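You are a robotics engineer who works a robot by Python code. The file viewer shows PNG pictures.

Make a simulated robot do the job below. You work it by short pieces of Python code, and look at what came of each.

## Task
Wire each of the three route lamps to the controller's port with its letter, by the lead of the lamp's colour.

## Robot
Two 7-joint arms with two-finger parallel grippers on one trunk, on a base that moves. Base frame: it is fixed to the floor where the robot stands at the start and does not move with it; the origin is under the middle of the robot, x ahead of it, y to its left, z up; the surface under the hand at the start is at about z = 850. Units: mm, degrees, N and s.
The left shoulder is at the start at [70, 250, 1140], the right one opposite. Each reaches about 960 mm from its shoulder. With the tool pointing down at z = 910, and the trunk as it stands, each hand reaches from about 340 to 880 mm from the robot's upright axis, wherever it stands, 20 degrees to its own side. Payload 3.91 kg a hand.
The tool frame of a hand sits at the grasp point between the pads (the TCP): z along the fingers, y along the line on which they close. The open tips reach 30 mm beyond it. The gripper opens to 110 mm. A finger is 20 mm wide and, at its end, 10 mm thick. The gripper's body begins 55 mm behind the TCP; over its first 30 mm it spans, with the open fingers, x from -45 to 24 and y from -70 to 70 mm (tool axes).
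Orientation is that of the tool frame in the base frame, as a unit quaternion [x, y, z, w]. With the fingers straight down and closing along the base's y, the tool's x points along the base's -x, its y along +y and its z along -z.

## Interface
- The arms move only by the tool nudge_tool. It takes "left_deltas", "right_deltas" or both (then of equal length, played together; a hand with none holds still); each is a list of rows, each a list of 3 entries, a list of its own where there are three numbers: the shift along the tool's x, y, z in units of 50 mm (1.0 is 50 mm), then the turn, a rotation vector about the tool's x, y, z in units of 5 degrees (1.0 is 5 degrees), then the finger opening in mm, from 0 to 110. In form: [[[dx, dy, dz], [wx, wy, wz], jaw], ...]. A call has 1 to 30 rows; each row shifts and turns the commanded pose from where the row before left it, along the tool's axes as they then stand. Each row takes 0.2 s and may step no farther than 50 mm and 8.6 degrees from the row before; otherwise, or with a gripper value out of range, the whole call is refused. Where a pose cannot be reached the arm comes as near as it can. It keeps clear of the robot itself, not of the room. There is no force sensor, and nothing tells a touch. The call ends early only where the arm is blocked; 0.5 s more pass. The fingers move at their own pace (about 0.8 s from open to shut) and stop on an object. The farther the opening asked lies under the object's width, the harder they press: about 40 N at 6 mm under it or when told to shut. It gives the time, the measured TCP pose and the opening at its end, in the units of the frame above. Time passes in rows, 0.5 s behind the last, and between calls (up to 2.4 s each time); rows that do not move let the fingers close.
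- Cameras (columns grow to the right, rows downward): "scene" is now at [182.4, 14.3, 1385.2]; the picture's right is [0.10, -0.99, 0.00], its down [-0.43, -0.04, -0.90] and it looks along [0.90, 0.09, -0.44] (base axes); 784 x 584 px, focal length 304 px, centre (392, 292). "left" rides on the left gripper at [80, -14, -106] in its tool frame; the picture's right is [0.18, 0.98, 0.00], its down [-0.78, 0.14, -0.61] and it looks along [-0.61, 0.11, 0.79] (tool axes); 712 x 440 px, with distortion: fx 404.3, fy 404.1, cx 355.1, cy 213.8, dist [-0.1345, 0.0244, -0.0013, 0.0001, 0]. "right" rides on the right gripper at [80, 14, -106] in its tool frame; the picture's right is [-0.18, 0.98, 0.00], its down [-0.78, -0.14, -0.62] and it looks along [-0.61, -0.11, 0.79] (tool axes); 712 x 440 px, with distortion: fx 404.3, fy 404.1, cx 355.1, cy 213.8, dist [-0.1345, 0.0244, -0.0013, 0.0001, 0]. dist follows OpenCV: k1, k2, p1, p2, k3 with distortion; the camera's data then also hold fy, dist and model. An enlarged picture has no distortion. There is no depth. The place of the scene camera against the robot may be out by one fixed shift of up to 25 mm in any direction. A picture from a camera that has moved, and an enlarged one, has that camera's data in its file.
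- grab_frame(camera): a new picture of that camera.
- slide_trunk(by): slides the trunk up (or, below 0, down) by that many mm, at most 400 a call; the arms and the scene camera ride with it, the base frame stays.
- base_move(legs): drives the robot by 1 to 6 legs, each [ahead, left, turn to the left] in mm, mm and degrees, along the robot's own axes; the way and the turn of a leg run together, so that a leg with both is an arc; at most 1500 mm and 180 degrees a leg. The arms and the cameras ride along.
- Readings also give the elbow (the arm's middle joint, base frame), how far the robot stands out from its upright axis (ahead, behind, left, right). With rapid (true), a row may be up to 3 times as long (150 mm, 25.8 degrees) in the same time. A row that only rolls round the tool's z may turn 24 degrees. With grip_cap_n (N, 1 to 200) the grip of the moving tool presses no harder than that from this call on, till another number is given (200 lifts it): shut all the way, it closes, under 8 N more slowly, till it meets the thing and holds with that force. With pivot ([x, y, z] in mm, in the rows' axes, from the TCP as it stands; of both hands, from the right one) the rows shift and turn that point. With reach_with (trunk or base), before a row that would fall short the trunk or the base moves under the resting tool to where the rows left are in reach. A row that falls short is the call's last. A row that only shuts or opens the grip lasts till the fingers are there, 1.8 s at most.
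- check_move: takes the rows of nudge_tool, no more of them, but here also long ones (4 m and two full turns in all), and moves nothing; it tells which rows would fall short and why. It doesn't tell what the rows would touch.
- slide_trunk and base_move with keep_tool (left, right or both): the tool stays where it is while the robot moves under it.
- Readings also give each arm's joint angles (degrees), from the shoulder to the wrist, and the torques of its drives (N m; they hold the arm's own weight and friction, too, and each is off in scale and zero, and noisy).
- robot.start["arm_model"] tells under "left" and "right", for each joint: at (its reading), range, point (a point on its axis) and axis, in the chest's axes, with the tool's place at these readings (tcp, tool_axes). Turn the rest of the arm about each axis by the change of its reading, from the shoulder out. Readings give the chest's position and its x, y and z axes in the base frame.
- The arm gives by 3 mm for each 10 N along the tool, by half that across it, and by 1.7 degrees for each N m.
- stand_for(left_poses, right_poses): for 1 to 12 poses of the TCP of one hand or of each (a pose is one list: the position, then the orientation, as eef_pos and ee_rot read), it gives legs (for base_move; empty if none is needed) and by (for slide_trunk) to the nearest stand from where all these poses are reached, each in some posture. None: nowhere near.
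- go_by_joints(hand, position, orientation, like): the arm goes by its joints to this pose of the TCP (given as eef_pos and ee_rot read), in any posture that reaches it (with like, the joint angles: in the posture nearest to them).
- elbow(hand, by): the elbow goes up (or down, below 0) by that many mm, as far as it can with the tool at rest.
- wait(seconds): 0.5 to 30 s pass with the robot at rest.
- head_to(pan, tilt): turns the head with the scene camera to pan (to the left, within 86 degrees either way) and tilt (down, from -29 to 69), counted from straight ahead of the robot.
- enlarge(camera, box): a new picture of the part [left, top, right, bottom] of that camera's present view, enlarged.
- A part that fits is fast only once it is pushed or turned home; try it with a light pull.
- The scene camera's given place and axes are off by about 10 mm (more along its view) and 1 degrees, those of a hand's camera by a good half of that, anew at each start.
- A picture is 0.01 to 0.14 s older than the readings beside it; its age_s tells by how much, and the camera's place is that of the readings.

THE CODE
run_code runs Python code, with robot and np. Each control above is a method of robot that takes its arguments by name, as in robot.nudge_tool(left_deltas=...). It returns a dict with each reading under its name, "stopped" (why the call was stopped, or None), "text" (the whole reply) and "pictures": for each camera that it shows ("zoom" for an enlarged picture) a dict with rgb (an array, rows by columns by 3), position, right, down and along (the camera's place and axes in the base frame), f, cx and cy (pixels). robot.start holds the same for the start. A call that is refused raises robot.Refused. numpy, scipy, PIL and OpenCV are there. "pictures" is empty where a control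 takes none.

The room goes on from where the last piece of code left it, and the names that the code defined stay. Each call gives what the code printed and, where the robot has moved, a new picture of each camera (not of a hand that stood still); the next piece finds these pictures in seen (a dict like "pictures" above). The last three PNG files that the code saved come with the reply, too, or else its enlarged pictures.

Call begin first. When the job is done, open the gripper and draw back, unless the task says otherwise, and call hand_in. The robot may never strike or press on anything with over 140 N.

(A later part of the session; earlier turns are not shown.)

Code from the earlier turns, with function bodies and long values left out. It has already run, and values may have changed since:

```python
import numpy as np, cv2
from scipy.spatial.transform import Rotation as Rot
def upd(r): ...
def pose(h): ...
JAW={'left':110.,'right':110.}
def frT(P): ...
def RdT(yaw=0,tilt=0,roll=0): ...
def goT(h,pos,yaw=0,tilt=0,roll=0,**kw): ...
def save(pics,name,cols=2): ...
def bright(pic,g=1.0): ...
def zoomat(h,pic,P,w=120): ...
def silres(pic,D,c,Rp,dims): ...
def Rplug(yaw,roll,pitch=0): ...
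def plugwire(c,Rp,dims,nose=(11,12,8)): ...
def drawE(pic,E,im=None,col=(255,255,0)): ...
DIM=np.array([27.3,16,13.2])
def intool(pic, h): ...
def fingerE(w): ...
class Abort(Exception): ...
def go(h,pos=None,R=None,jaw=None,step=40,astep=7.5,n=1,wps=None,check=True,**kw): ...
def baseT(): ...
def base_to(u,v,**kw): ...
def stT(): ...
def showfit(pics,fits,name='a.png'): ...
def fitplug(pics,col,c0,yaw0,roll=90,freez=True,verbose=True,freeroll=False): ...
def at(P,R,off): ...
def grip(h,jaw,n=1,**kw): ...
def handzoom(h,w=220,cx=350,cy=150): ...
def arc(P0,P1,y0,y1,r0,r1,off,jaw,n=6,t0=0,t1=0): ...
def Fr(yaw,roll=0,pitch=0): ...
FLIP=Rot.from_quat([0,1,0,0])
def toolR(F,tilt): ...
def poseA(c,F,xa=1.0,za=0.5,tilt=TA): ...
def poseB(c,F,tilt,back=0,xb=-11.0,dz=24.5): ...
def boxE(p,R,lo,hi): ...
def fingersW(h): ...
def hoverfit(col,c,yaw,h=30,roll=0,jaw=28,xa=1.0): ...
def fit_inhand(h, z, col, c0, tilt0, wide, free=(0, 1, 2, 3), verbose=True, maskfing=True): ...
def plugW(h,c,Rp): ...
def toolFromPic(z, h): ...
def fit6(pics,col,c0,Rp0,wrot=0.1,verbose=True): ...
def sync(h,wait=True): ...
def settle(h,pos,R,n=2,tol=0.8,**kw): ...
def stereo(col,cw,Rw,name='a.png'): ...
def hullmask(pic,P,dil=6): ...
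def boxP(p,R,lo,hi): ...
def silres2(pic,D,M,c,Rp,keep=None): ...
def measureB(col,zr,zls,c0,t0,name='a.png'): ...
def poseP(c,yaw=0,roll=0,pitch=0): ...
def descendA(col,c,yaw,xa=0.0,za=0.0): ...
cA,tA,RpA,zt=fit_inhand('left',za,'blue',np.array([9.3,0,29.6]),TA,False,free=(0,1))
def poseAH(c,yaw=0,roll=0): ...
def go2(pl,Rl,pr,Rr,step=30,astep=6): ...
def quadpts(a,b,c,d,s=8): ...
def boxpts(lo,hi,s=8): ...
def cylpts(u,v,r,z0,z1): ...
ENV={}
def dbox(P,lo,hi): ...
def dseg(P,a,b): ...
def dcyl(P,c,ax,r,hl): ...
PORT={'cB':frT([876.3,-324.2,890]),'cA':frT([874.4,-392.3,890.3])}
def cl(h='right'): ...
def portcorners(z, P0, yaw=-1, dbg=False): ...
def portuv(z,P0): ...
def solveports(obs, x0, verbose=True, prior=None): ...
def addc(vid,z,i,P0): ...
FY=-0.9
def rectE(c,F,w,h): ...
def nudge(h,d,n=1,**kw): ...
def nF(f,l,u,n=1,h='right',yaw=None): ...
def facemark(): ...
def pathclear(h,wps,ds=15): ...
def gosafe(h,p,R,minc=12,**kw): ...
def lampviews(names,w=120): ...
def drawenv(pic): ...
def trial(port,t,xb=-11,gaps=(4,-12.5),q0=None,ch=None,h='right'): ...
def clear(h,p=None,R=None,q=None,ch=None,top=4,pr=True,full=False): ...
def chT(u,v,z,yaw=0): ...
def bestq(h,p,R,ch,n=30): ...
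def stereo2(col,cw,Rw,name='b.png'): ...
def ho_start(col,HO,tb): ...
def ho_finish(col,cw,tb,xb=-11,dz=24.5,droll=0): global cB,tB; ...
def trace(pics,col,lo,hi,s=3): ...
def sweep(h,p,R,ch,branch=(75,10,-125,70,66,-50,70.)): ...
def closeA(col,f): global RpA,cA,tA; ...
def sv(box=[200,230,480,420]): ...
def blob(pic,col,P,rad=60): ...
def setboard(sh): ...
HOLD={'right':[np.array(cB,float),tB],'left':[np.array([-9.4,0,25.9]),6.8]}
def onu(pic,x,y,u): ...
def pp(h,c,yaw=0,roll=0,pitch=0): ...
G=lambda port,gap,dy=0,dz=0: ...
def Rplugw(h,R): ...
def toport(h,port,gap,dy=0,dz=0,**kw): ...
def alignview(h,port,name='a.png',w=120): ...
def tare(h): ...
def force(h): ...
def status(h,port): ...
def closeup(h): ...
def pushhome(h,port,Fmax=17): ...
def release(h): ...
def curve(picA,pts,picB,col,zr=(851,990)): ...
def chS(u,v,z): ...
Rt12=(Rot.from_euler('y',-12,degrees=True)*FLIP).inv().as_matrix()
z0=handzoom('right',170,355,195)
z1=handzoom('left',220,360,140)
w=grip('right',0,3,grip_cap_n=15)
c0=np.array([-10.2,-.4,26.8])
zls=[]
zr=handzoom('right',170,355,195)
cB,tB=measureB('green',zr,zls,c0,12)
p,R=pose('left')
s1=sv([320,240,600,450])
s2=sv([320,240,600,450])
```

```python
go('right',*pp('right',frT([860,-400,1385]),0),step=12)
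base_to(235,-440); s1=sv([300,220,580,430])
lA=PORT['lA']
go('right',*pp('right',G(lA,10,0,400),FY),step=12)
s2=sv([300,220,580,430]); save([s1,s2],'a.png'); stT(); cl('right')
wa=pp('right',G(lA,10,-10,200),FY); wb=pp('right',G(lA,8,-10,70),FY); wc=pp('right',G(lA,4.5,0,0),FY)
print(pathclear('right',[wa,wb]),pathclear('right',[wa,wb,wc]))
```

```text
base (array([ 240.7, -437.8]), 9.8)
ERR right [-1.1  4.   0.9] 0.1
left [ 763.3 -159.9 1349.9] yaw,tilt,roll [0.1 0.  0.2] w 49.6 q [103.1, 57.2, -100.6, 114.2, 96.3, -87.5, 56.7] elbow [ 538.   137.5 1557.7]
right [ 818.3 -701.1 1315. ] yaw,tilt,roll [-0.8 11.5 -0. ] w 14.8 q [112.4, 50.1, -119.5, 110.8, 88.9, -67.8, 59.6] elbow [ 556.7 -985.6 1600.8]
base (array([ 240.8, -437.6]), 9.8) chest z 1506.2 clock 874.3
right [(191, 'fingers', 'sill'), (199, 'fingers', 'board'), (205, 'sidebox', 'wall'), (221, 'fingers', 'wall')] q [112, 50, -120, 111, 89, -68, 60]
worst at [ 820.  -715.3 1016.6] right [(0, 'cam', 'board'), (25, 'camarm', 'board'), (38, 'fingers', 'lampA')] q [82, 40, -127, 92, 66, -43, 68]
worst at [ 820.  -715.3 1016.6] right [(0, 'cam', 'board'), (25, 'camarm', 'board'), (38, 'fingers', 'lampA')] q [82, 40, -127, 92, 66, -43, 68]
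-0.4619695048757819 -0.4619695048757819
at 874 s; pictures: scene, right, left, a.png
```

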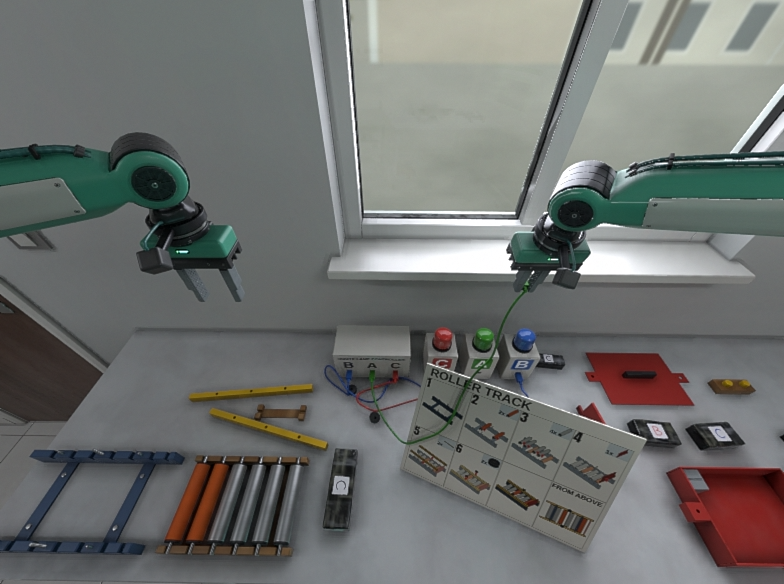

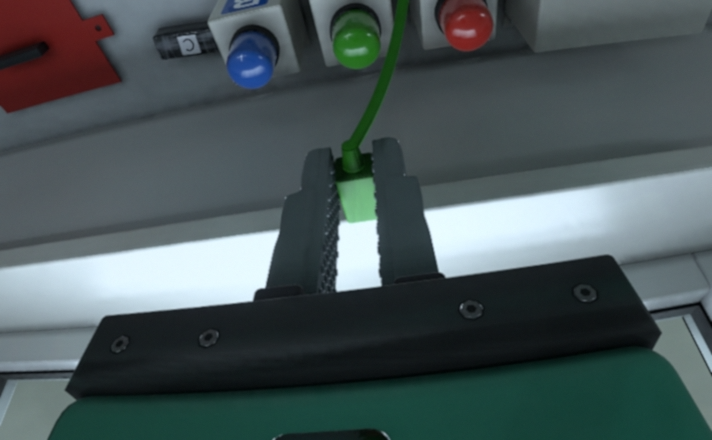

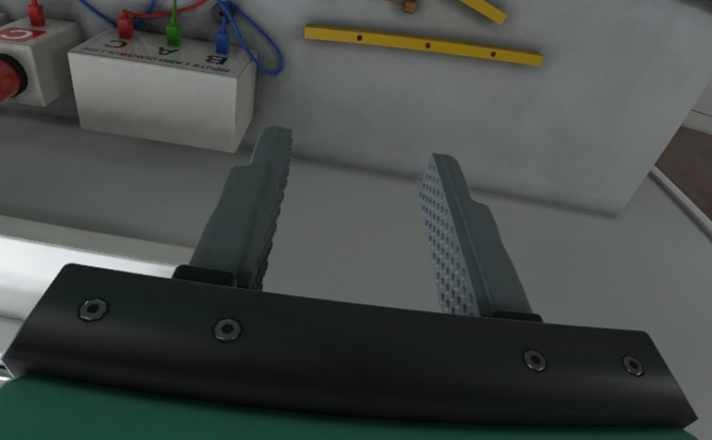

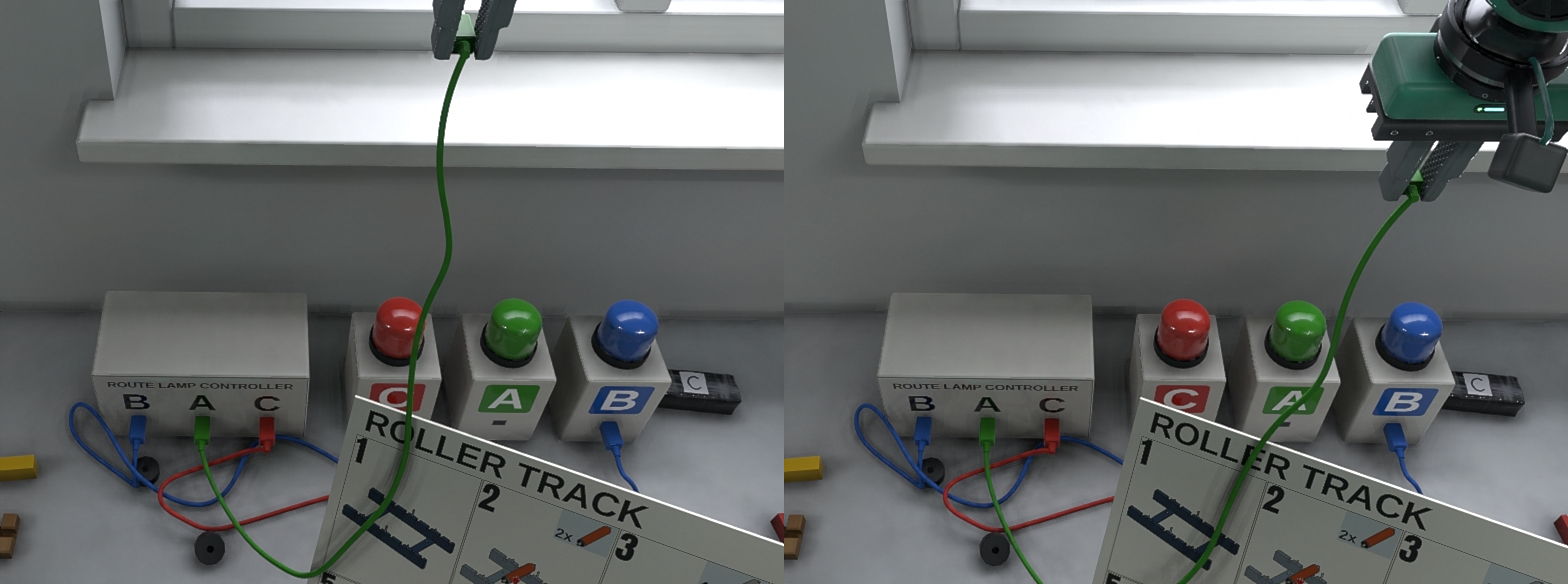

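```python
goT('left',[740,-60,1350],0,0,step=25)
go('right',*pp('right',frT([880,-576,1385]),0),step=12)
s1=sv([280,260,540,480])
go('right',*pp('right',frT([900,-450,1400]),0),step=12)
s2=sv([280,260,540,480])
go('right',*pp('right',frT([900,-370,1380]),0),step=12)
s3=sv([280,260,540,480]); save([s1,s2,s3],'a.png'); stT(); cl('right')
```

```text
left [ 740.2  -56.3 1350.2] yaw,tilt,roll [ 0.1  0.1 -0. ] w 49.6 q [103.4, 70.9, -99.4, 115.3, 95.0, -90.9, 44.5] elbow [ 452.3  185.6 1535.5]
right [ 883.8 -371.1 1404. ] yaw,tilt,roll [ 0.  11.6  0.1] w 14.8 q [112.3, 4.5, -108.5, 77.0, 104.7, -75.3, 68.5] elbow [ 675.6 -700.9 1649.3]
base (array([ 240.8, -437.6]), 9.8) chest z 1502.7 clock 885.0
right [(140, 'sidebox', 'wall'), (155, 'fingers', 'wall'), (156, 'wrist', 'wall'), (158, 'flange', 'wall')] q [112, 4, -108, 77, 105, -75, 68]
at 886 s; pictures: scene, right, left, a.png
```

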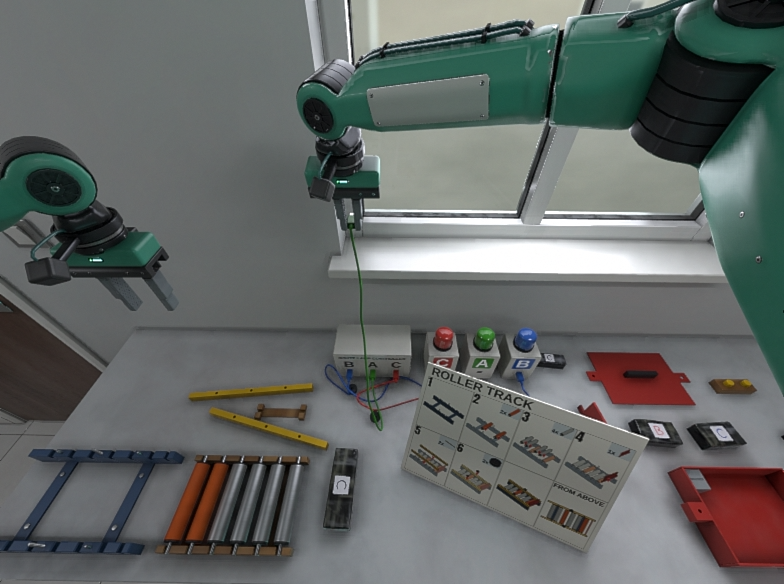

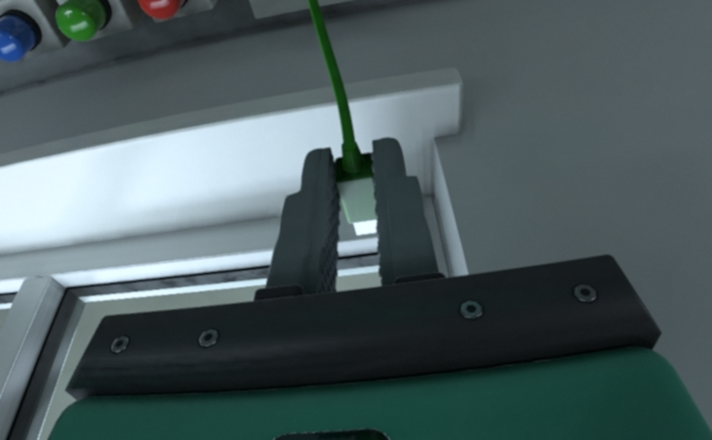

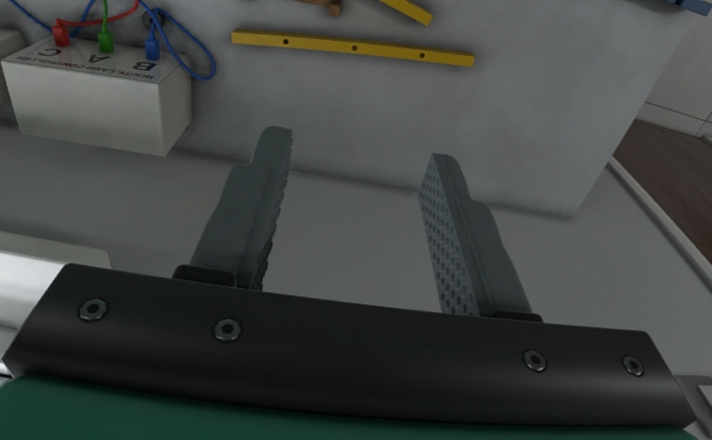

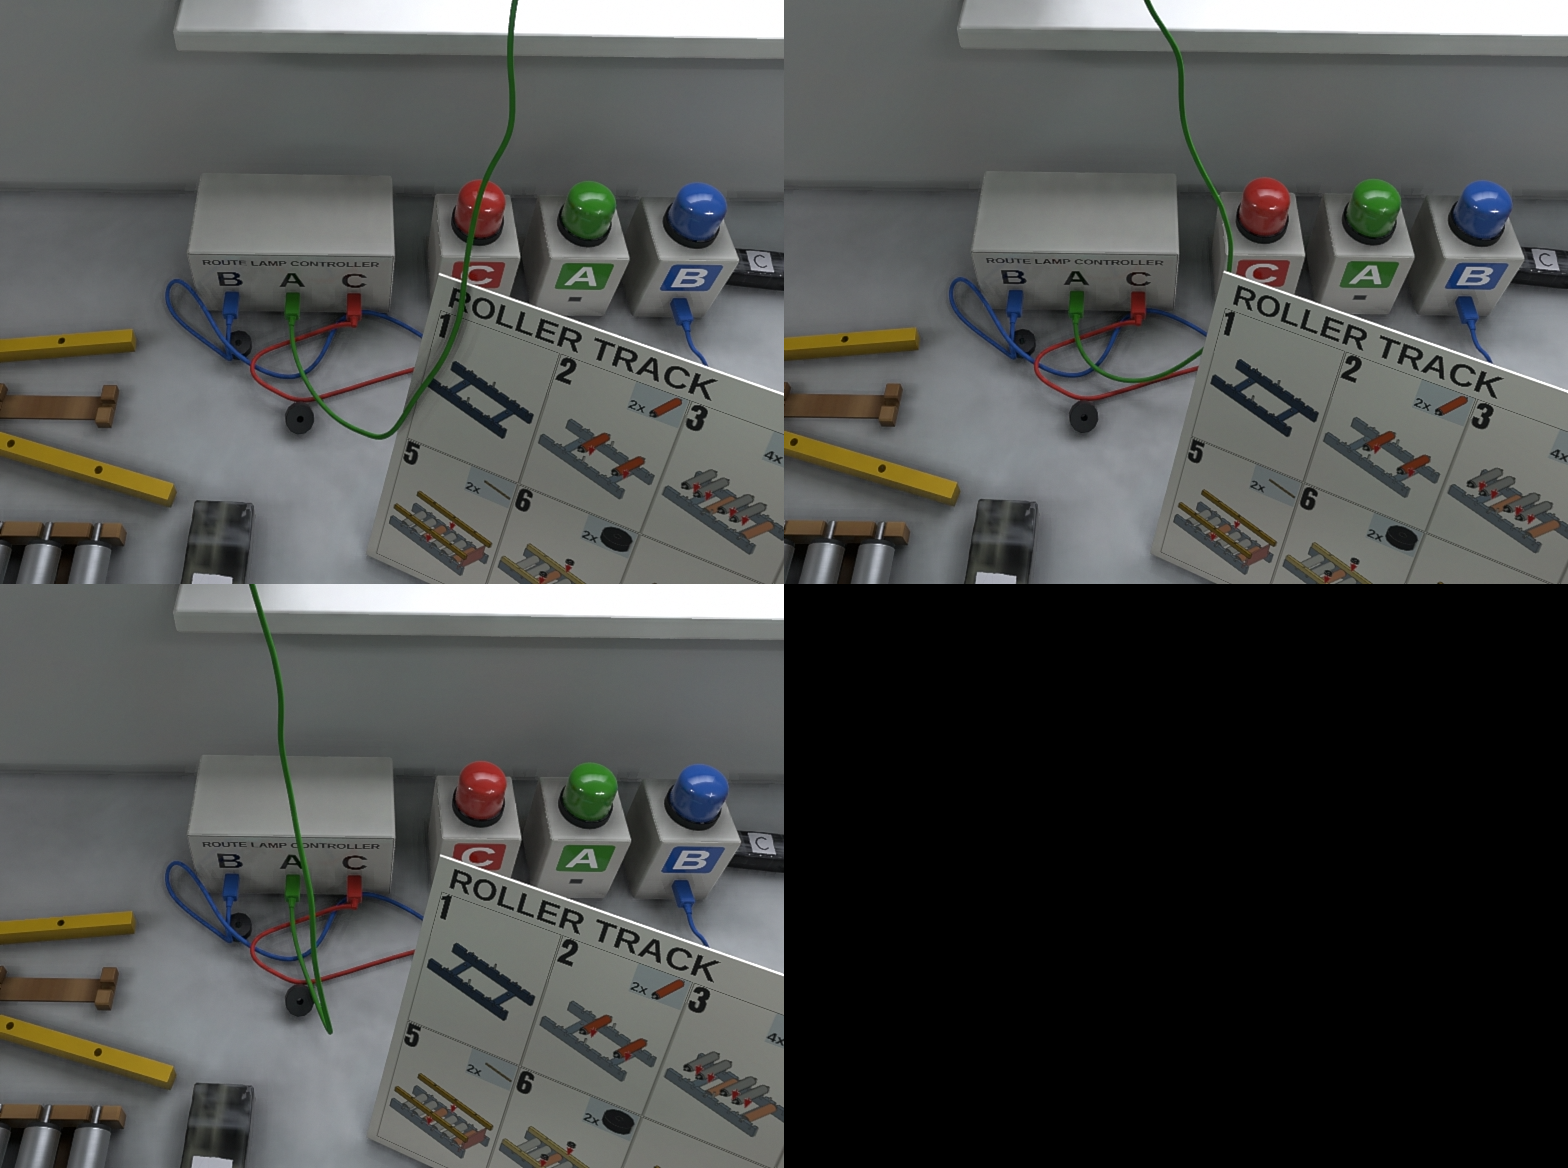

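```python
ims=[]
for P in([905,-400,1250],[905,-430,1110],[895,-520,1085]):
    gosafe('right',*pp('right',frT(P),0),step=12); upd(robot.wait(seconds=1)); ims.append(sv([280,280,540,500]))
save(ims,'a.png'); stT()
```

```text
worst at [ 890.8 -399.6 1273. ] right [(108, 'fingers', 'sill'), (132, 'sidebox', 'wall'), (149, 'fingers', 'wall')] q [103, 6, -116, 79, 97, -65, 71]
right [(106, 'fingers', 'sill'), (130, 'sidebox', 'wall'), (146, 'wrist', 'wall')] q [103, 6, -115, 80, 96, -66, 71]
worst at [ 890.8 -429.6 1133. ] right [(79, 'sidebox', 'sill'), (97, 'body', 'sill'), (101, 'fingers', 'sill')] q [91, 6, -122, 76, 87, -55, 73]
right [(79, 'sidebox', 'sill'), (96, 'body', 'sill'), (101, 'fingers', 'sill')] q [91, 7, -122, 77, 86, -56, 74]
worst at [ 880.8 -519.6 1108. ] right [(60, 'fingers', 'lampC'), (67, 'cam', 'board'), (87, 'sidebox', 'sill')] q [91, 17, -125, 84, 82, -51, 72]
right [(59, 'fingers', 'lampC'), (66, 'cam', 'board'), (87, 'sidebox', 'sill')] q [92, 18, -125, 85, 82, -52, 73]
left [ 740.4  -56.1 1350. ] yaw,tilt,roll [ 0.1  0.1 -0. ] w 49.6 q [105.1, 70.9, -101.2, 115.2, 95.5, -90.5, 44.3] elbow [ 456.8  184.1 1538. ]
right [ 880.3 -521.6 1107.6] yaw,tilt,roll [ 0.  11.3 -0.1] w 14.8 q [91.8, 17.5, -124.9, 85.1, 82.1, -52.0, 72.9] elbow [ 689.4 -796.  1501.2]
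base (array([ 240.8, -437.6]), 9.8) chest z 1500.9 clock 898.9
at 899 s; pictures: scene, right, a.png
```

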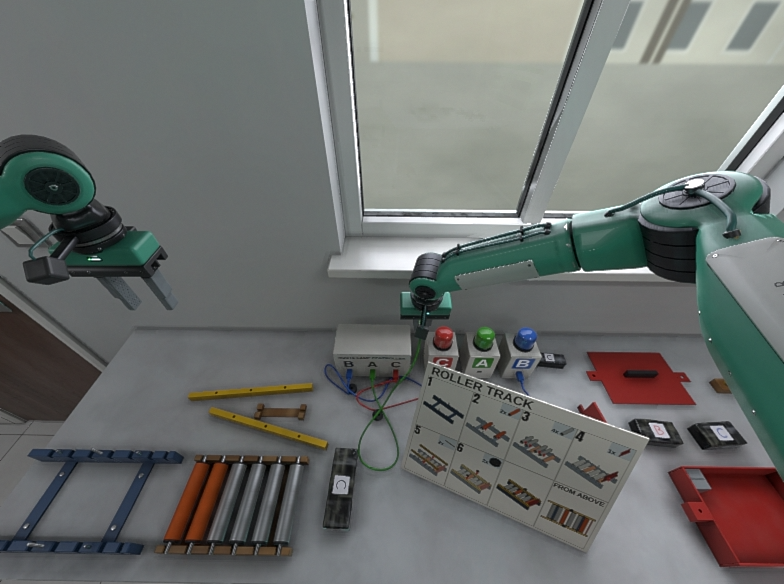

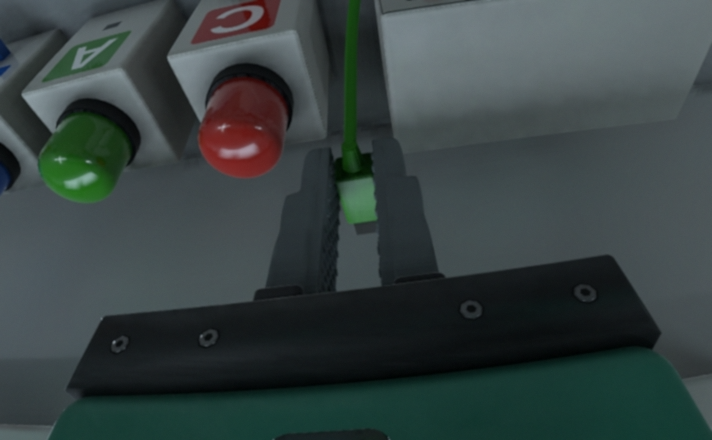

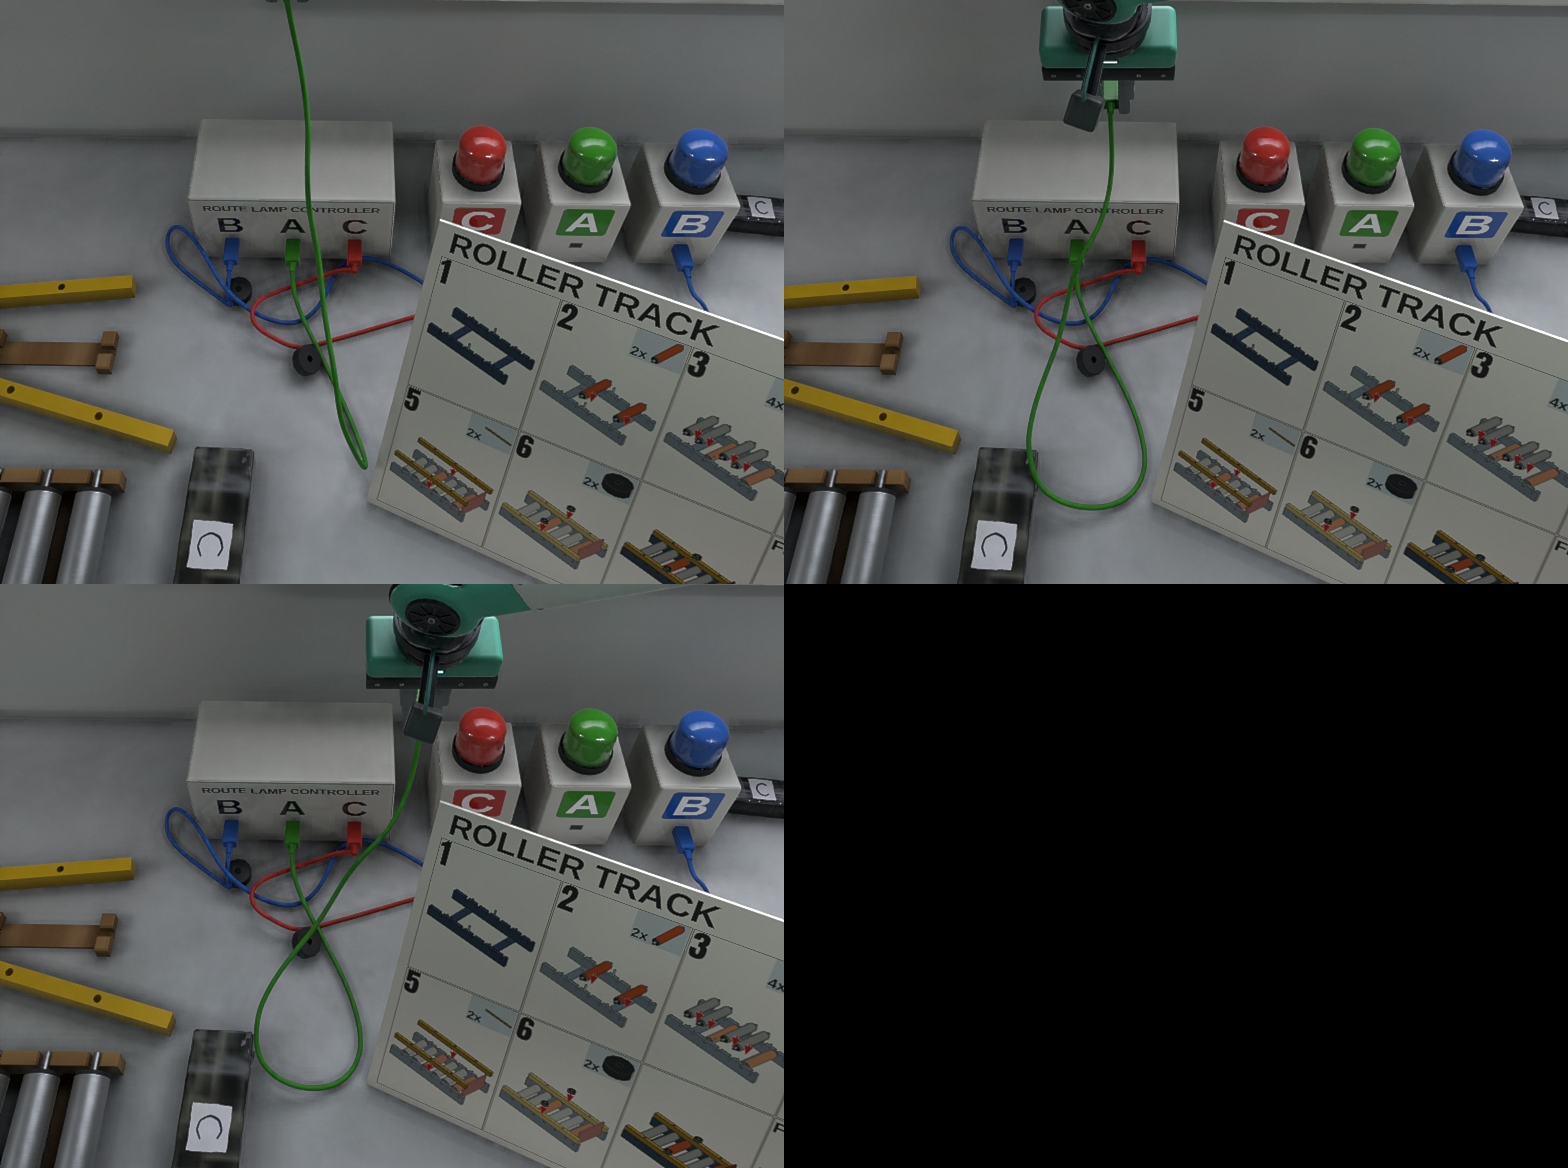

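```python
for gap,dy in[(0,-10),(0,-40),(0,-70),(5,-70),(5,-100),(0,-100),(-5,-40)]:
    o=[]
    for dz in(190,160,130,115,100,85,70,50):
        r=clear('right',*pp('right',G(lA,gap,dy,dz),FY),pr=False,full=True)[0]; o.append((dz,round(r[0]),r[1][:4]))
    print(gap,dy,o)
P=ENV['lampA']; print(P.min(0),P.max(0)); print(P[P[:,2]>960].min(0), P[P[:,0]<875].max(0))
```

```text
0 -10 [(190, 67, 'fing'), (160, 43, 'cam'), (130, 21, 'cam'), (115, 9, 'cam'), (100, 7, 'cam'), (85, 13, 'cam'), (70, 21, 'cam'), (50, 25, 'fing')]
0 -40 [(190, 69, 'fing'), (160, 50, 'cam'), (130, 28, 'cam'), (115, 17, 'cam'), (100, 16, 'cam'), (85, 23, 'cam'), (70, 25, 'fing'), (50, 25, 'fing')]
0 -70 [(190, 70, 'fing'), (160, 55, 'fing'), (130, 35, 'cam'), (115, 27, 'cam'), (100, 26, 'cam'), (85, 24, 'fing'), (70, 24, 'fing'), (50, 24, 'fing')]
5 -70 [(190, 73, 'fing'), (160, 54, 'cam'), (130, 32, 'cam'), (115, 23, 'cam'), (100, 22, 'cam'), (85, 28, 'cam'), (70, 29, 'fing'), (50, 29, 'fing')]
5 -100 [(190, 71, 'fing'), (160, 57, 'fing'), (130, 40, 'cam'), (115, 33, 'cam'), (100, 32, 'cam'), (85, 29, 'fing'), (70, 29, 'fing'), (50, 29, 'fing')]
0 -100 [(190, 67, 'fing'), (160, 52, 'fing'), (130, 42, 'fing'), (115, 38, 'cam'), (100, 29, 'fing'), (85, 24, 'fing'), (70, 24, 'fing'), (50, 24, 'fing')]
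-5 -40 [(190, 66, 'fing'), (160, 50, 'fing'), (130, 31, 'cam'), (115, 21, 'cam'), (100, 20, 'cam'), (85, 20, 'fing'), (70, 20, 'fing'), (50, 20, 'fing')]
[ 869.5 -747.5  851. ] [ 954.5 -665.5 1032. ]
[ 869.5 -747.5  961.4] [ 874.2 -665.5  971. ]
at 899 s; pictures: none, as the robot has not moved
```

```python
ims=[]
gosafe('right',*pp('right',frT([862,-600,1090]),0),step=12)
gosafe('right',*pp('right',G(lA,5,-72,195),FY),step=12); upd(robot.wait(seconds=1)); ims.append(sv([320,280,580,500]))
sync('right',False)
gosafe('right',*pp('right',G(lA,5,-72,55),FY),step=10); ims.append(sv([320,280,580,500]))
gosafe('right',*pp('right',G(lA,7,-20,22),FY),step=10); ims.append(sv([320,280,580,500]))
pic=sync('right'); ims.append(drawenv(pic)); save(ims,'a.png'); stT()
```

```text
worst at [ 867.3 -552.8 1109.7] right [(53, 'fingers', 'lampC'), (68, 'cam', 'board'), (83, 'body', 'board')] q [93, 22, -126, 89, 80, -51, 73]
right [(66, 'fingers', 'lampC'), (68, 'body', 'board'), (71, 'cam', 'board')] q [93, 30, -124, 97, 75, -53, 74]
worst at [ 842.6 -615.2 1113.6] right [(66, 'fingers', 'lampC'), (69, 'body', 'board'), (71, 'cam', 'board')] q [93, 32, -125, 97, 75, -52, 72]
right [(75, 'fingers', 'lampB'), (82, 'cam', 'board'), (86, 'fingers', 'lampA')] q [90, 53, -122, 100, 72, -51, 56]
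worst at [ 822.7 -777.1 1015.8] right [(22, 'cam', 'board'), (34, 'fingers', 'lampB'), (36, 'fingers', 'lampA')] q [80, 47, -123, 90, 68, -43, 58]
right [(28, 'fingers', 'lampB'), (31, 'fingers', 'lampA'), (43, 'sidebox', 'lampB')] q [75, 44, -123, 84, 66, -39, 58]
worst at [ 823.2 -765.   960. ] right [(29, 'fingers', 'lampB'), (30, 'fingers', 'lampA'), (44, 'cam', 'board')] q [73, 42, -123, 83, 66, -39, 59]
right [(34, 'fingers', 'lampA'), (35, 'sidebox', 'lampA'), (41, 'cam', 'board')] q [71, 38, -123, 82, 63, -39, 65]
left [ 741.   -58.5 1351.4] yaw,tilt,roll [ 0.1  0.1 -0. ] w 49.6 q [104.7, 70.9, -101.1, 115.1, 95.2, -90.2, 44.2] elbow [ 452.8  183.6 1540.2]
right [ 820.7 -724.3  935.7] yaw,tilt,roll [-1.  11.3  0.1] w 14.8 q [71.2, 38.0, -122.6, 81.6, 62.9, -38.8, 64.9] elbow [ 610.1 -922.  1384.7]
base (array([ 240.8, -437.6]), 9.8) chest z 1503.7 clock 911.8
at 912 s; pictures: scene, right, a.png
```

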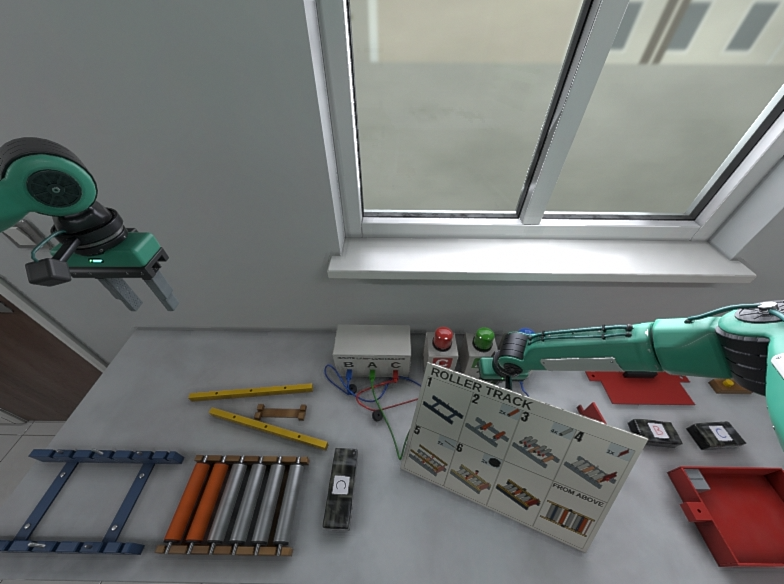

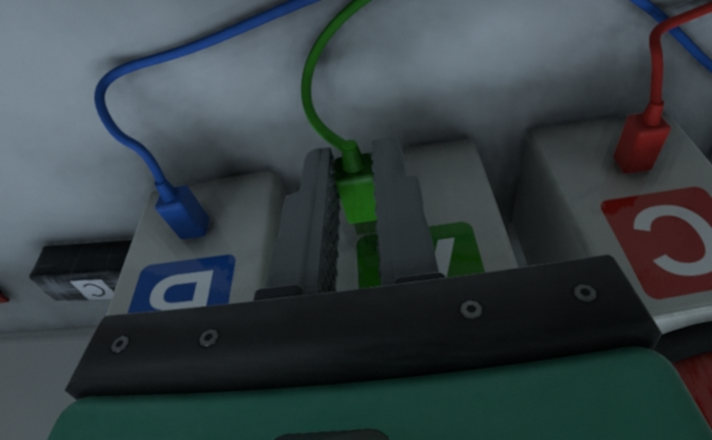

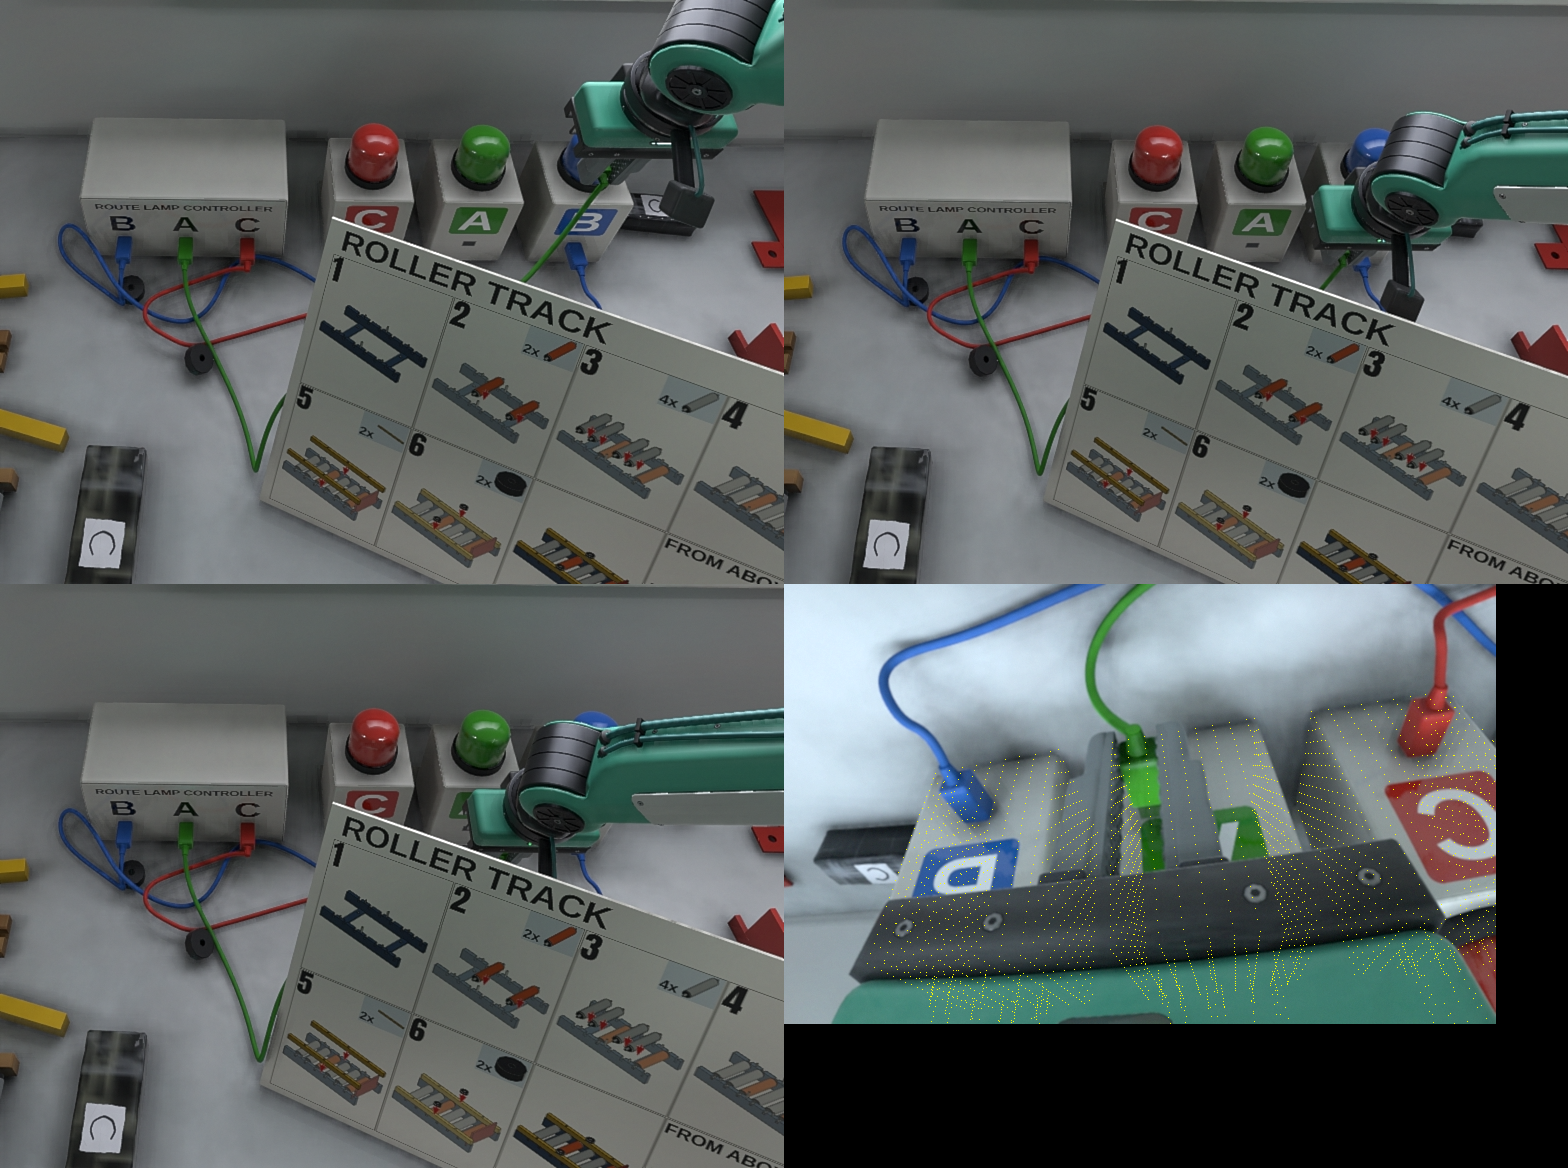

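```python
gosafe('right',*pp('right',G(lA,5,0,4),FY),step=8)
print(toport('right',lA,4.5,step=5)); cl('right')
z=alignview('right',lA); tare('right')
save([sv([345,385,405,430])],'b.png',1)
```

```text
worst at [ 823.7 -705.4  918.1] right [(25, 'sidebox', 'lampA'), (30, 'fingers', 'lampA'), (33, 'body', 'lampA')] q [69, 34, -122, 78, 63, -39, 66]
right [(25, 'sidebox', 'lampA'), (31, 'fingers', 'lampA'), (33, 'body', 'lampB')] q [69, 35, -122, 79, 62, -39, 66]
[-0.4 -1.4 -0.2]
right [(22, 'sidebox', 'lampA'), (30, 'fingers', 'lampA'), (33, 'body', 'lampB'), (33, 'body', 'lampA')] q [68, 35, -122, 78, 61, -38, 66]
gap 5.1 off (lat,up) [-1.2  0.1] angles [ 0.1 -0.4  0.1]
at 916 s; pictures: scene, right, a.png, b.png
```

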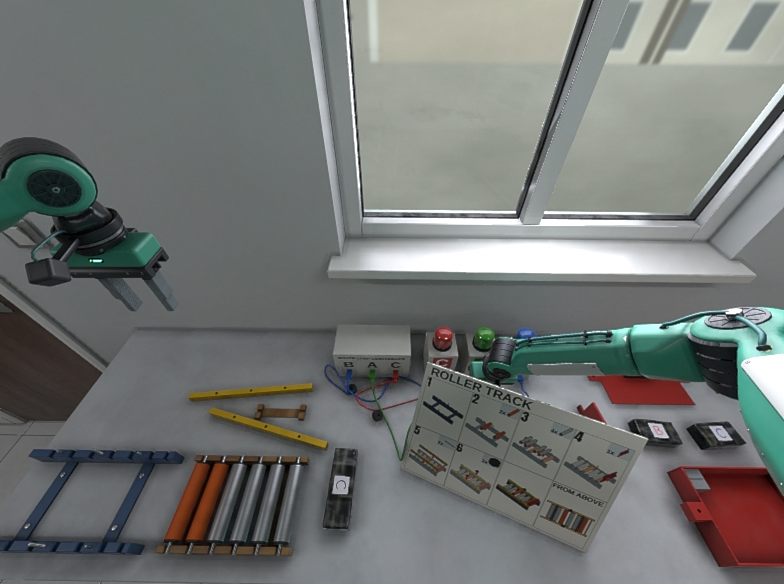

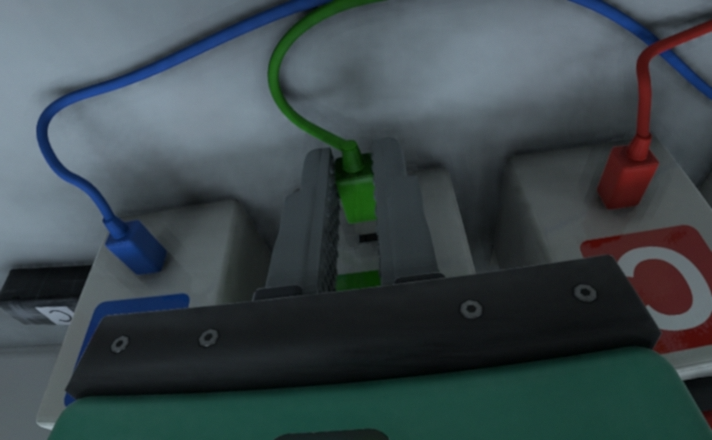

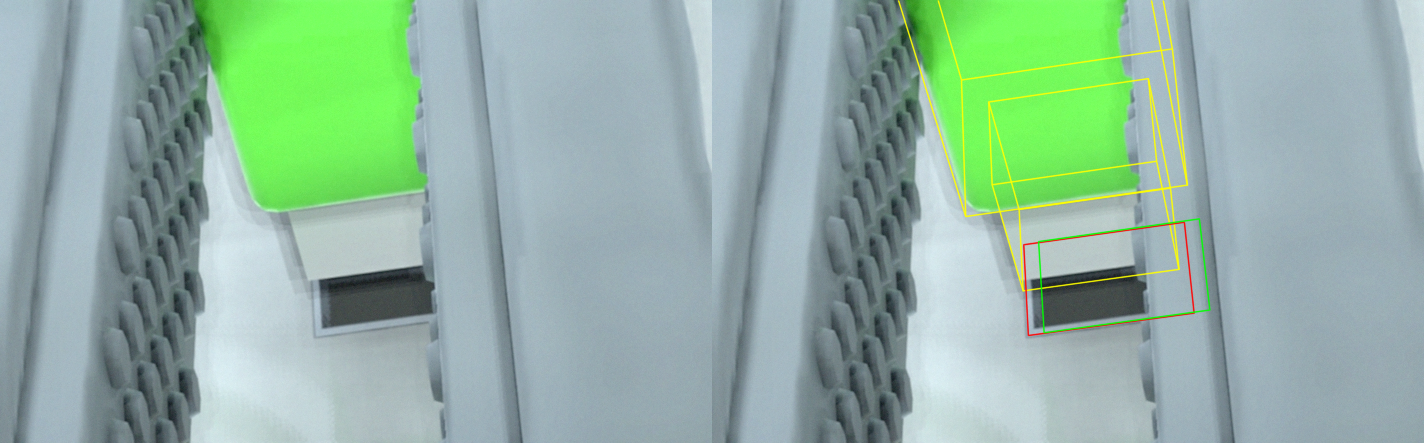

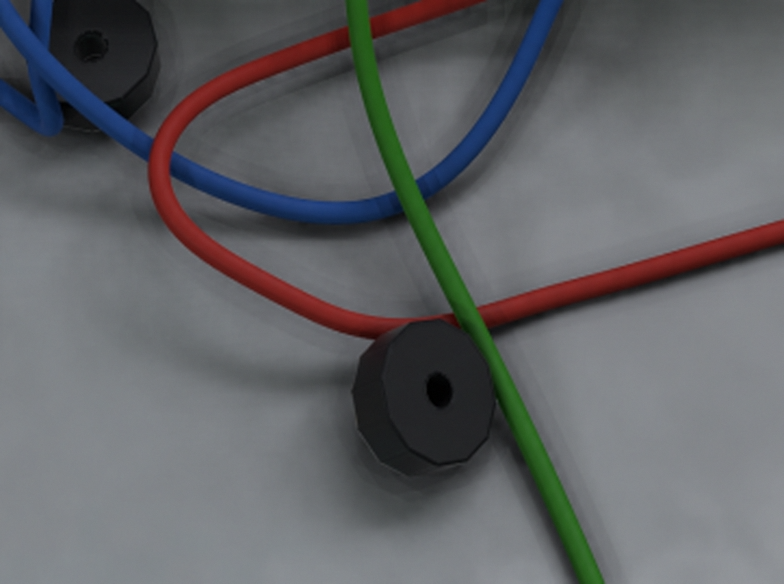

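```python
nF(2.0,0.3,0.2); z=alignview('right',lA,'c.png'); tare('right')
nF(3.0,0,0,n=2); status('right',lA); i1=closeup('right')
nF(3.0,0,0,n=2); d,F=status('right',lA); i2=closeup('right')
save([i1,i2],'b.png')
if d>1.8 and F<5: pushhome('right',lA)
cl('right')
```

```text
gap 2.4 off (lat,up) [0.5 1. ] angles [ 0.  -0.4  0.2]
depth 0.4 lat,up [-0.2 -0.8] ang [ 0.1 -0.3  0. ] F 0.1 w 14.8
depth 1.6 lat,up [1.3 0.4] ang [-0.2 -0.   0.1] F 2.1 w 14.8
right [(19, 'sidebox', 'lampA'), (23, 'fingers', 'lampA'), (26, 'body', 'lampA'), (27, 'body', 'lampB')] q [68, 34, -121, 76, 64, -38, 64]
at 919 s; pictures: scene, right, c.png, b.png
```

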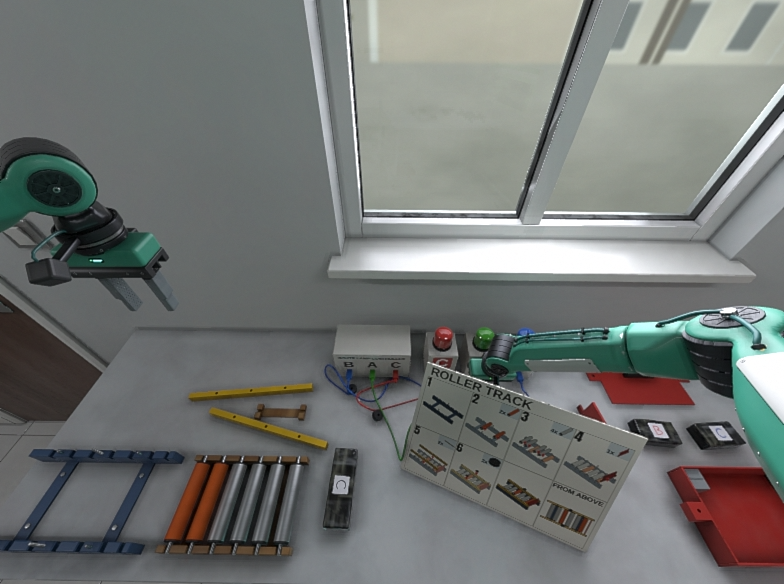

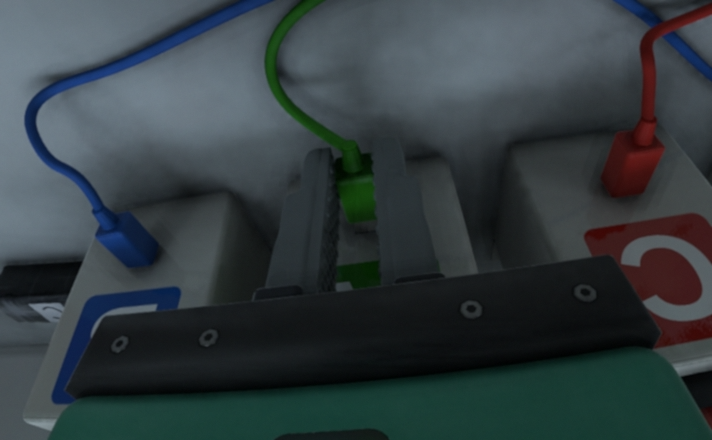

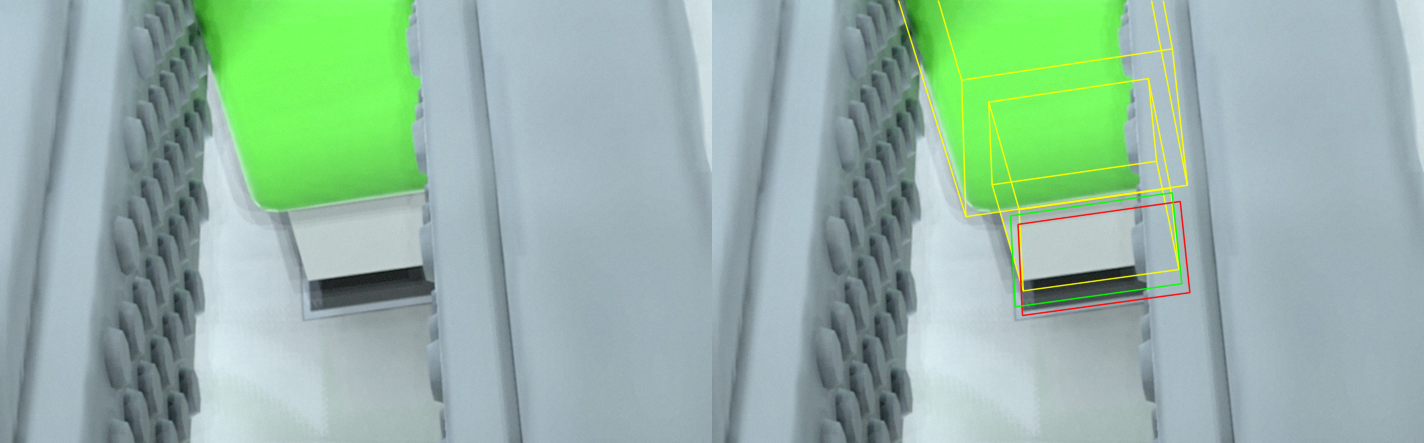

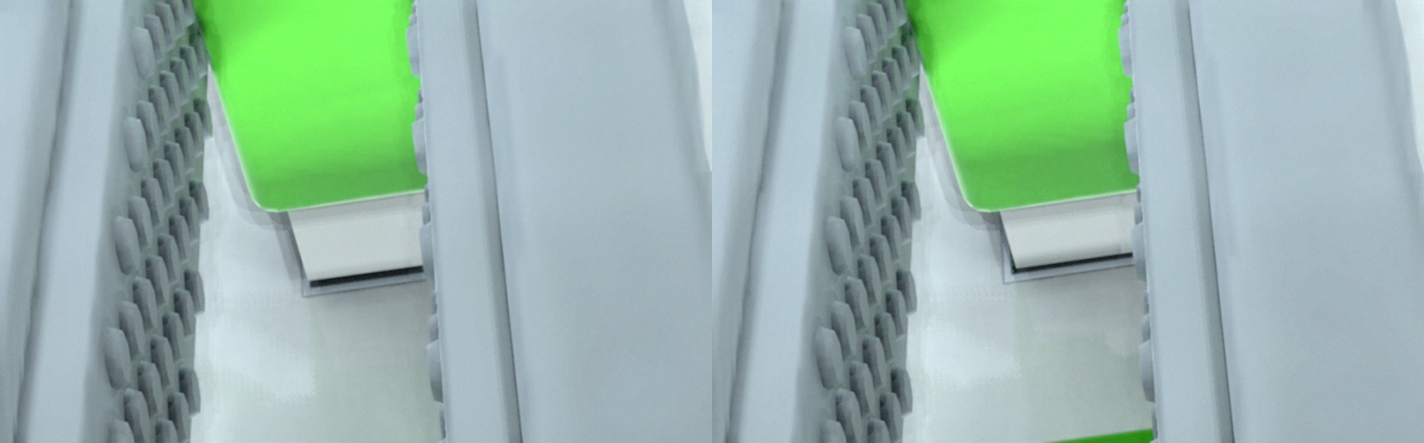

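```python
pushhome('right',lA); cl('right')
```

```text
depth 5.2 lat,up [ 1.7 -0.9] ang [-0.2  0.1  0.2] F 2.7 w 14.8
depth 7.3 lat,up [ 0.  -0.1] ang [-0.3  0.3  0.2] F 6.0 w 14.8
depth 7.6 lat,up [-0.1  1.2] ang [-0.3  0.5 -0. ] F 9.1 w 14.8
depth 12.4 lat,up [0.6 0.1] ang [-0.2  0.5  0.1] F 8.6 w 14.8
depth 12.5 lat,up [0.  0.8] ang [-0.2  0.9 -0. ] F 12.8 w 14.8
depth 12.2 lat,up [ 0.5 -0.6] ang [-0.2  1.  -0. ] F 17.5 w 14.8
pull
depth 12.0 lat,up [0.4 0.2] ang [-0.4 -0.1  0.1] F -0.9 w 14.8
depth 13.3 lat,up [ 0.6 -0.1] ang [-0.3 -0.3  0.1] F -2.8 w 14.8
reseat
depth 13.2 lat,up [1.4 0.3] ang [-0.2  0.7  0.1] F 12.4 w 14.8
depth 11.9 lat,up [0.9 1.1] ang [-0.2  0.3 -0. ] F 5.2 w 14.8
right [(13, 'sidebox', 'lampA'), (13, 'fingers', 'lampA'), (15, 'body', 'lampA'), (16, 'body', 'lampB')] q [68, 33, -121, 74, 66, -38, 62]
at 932 s; pictures: scene, right, a.png
```

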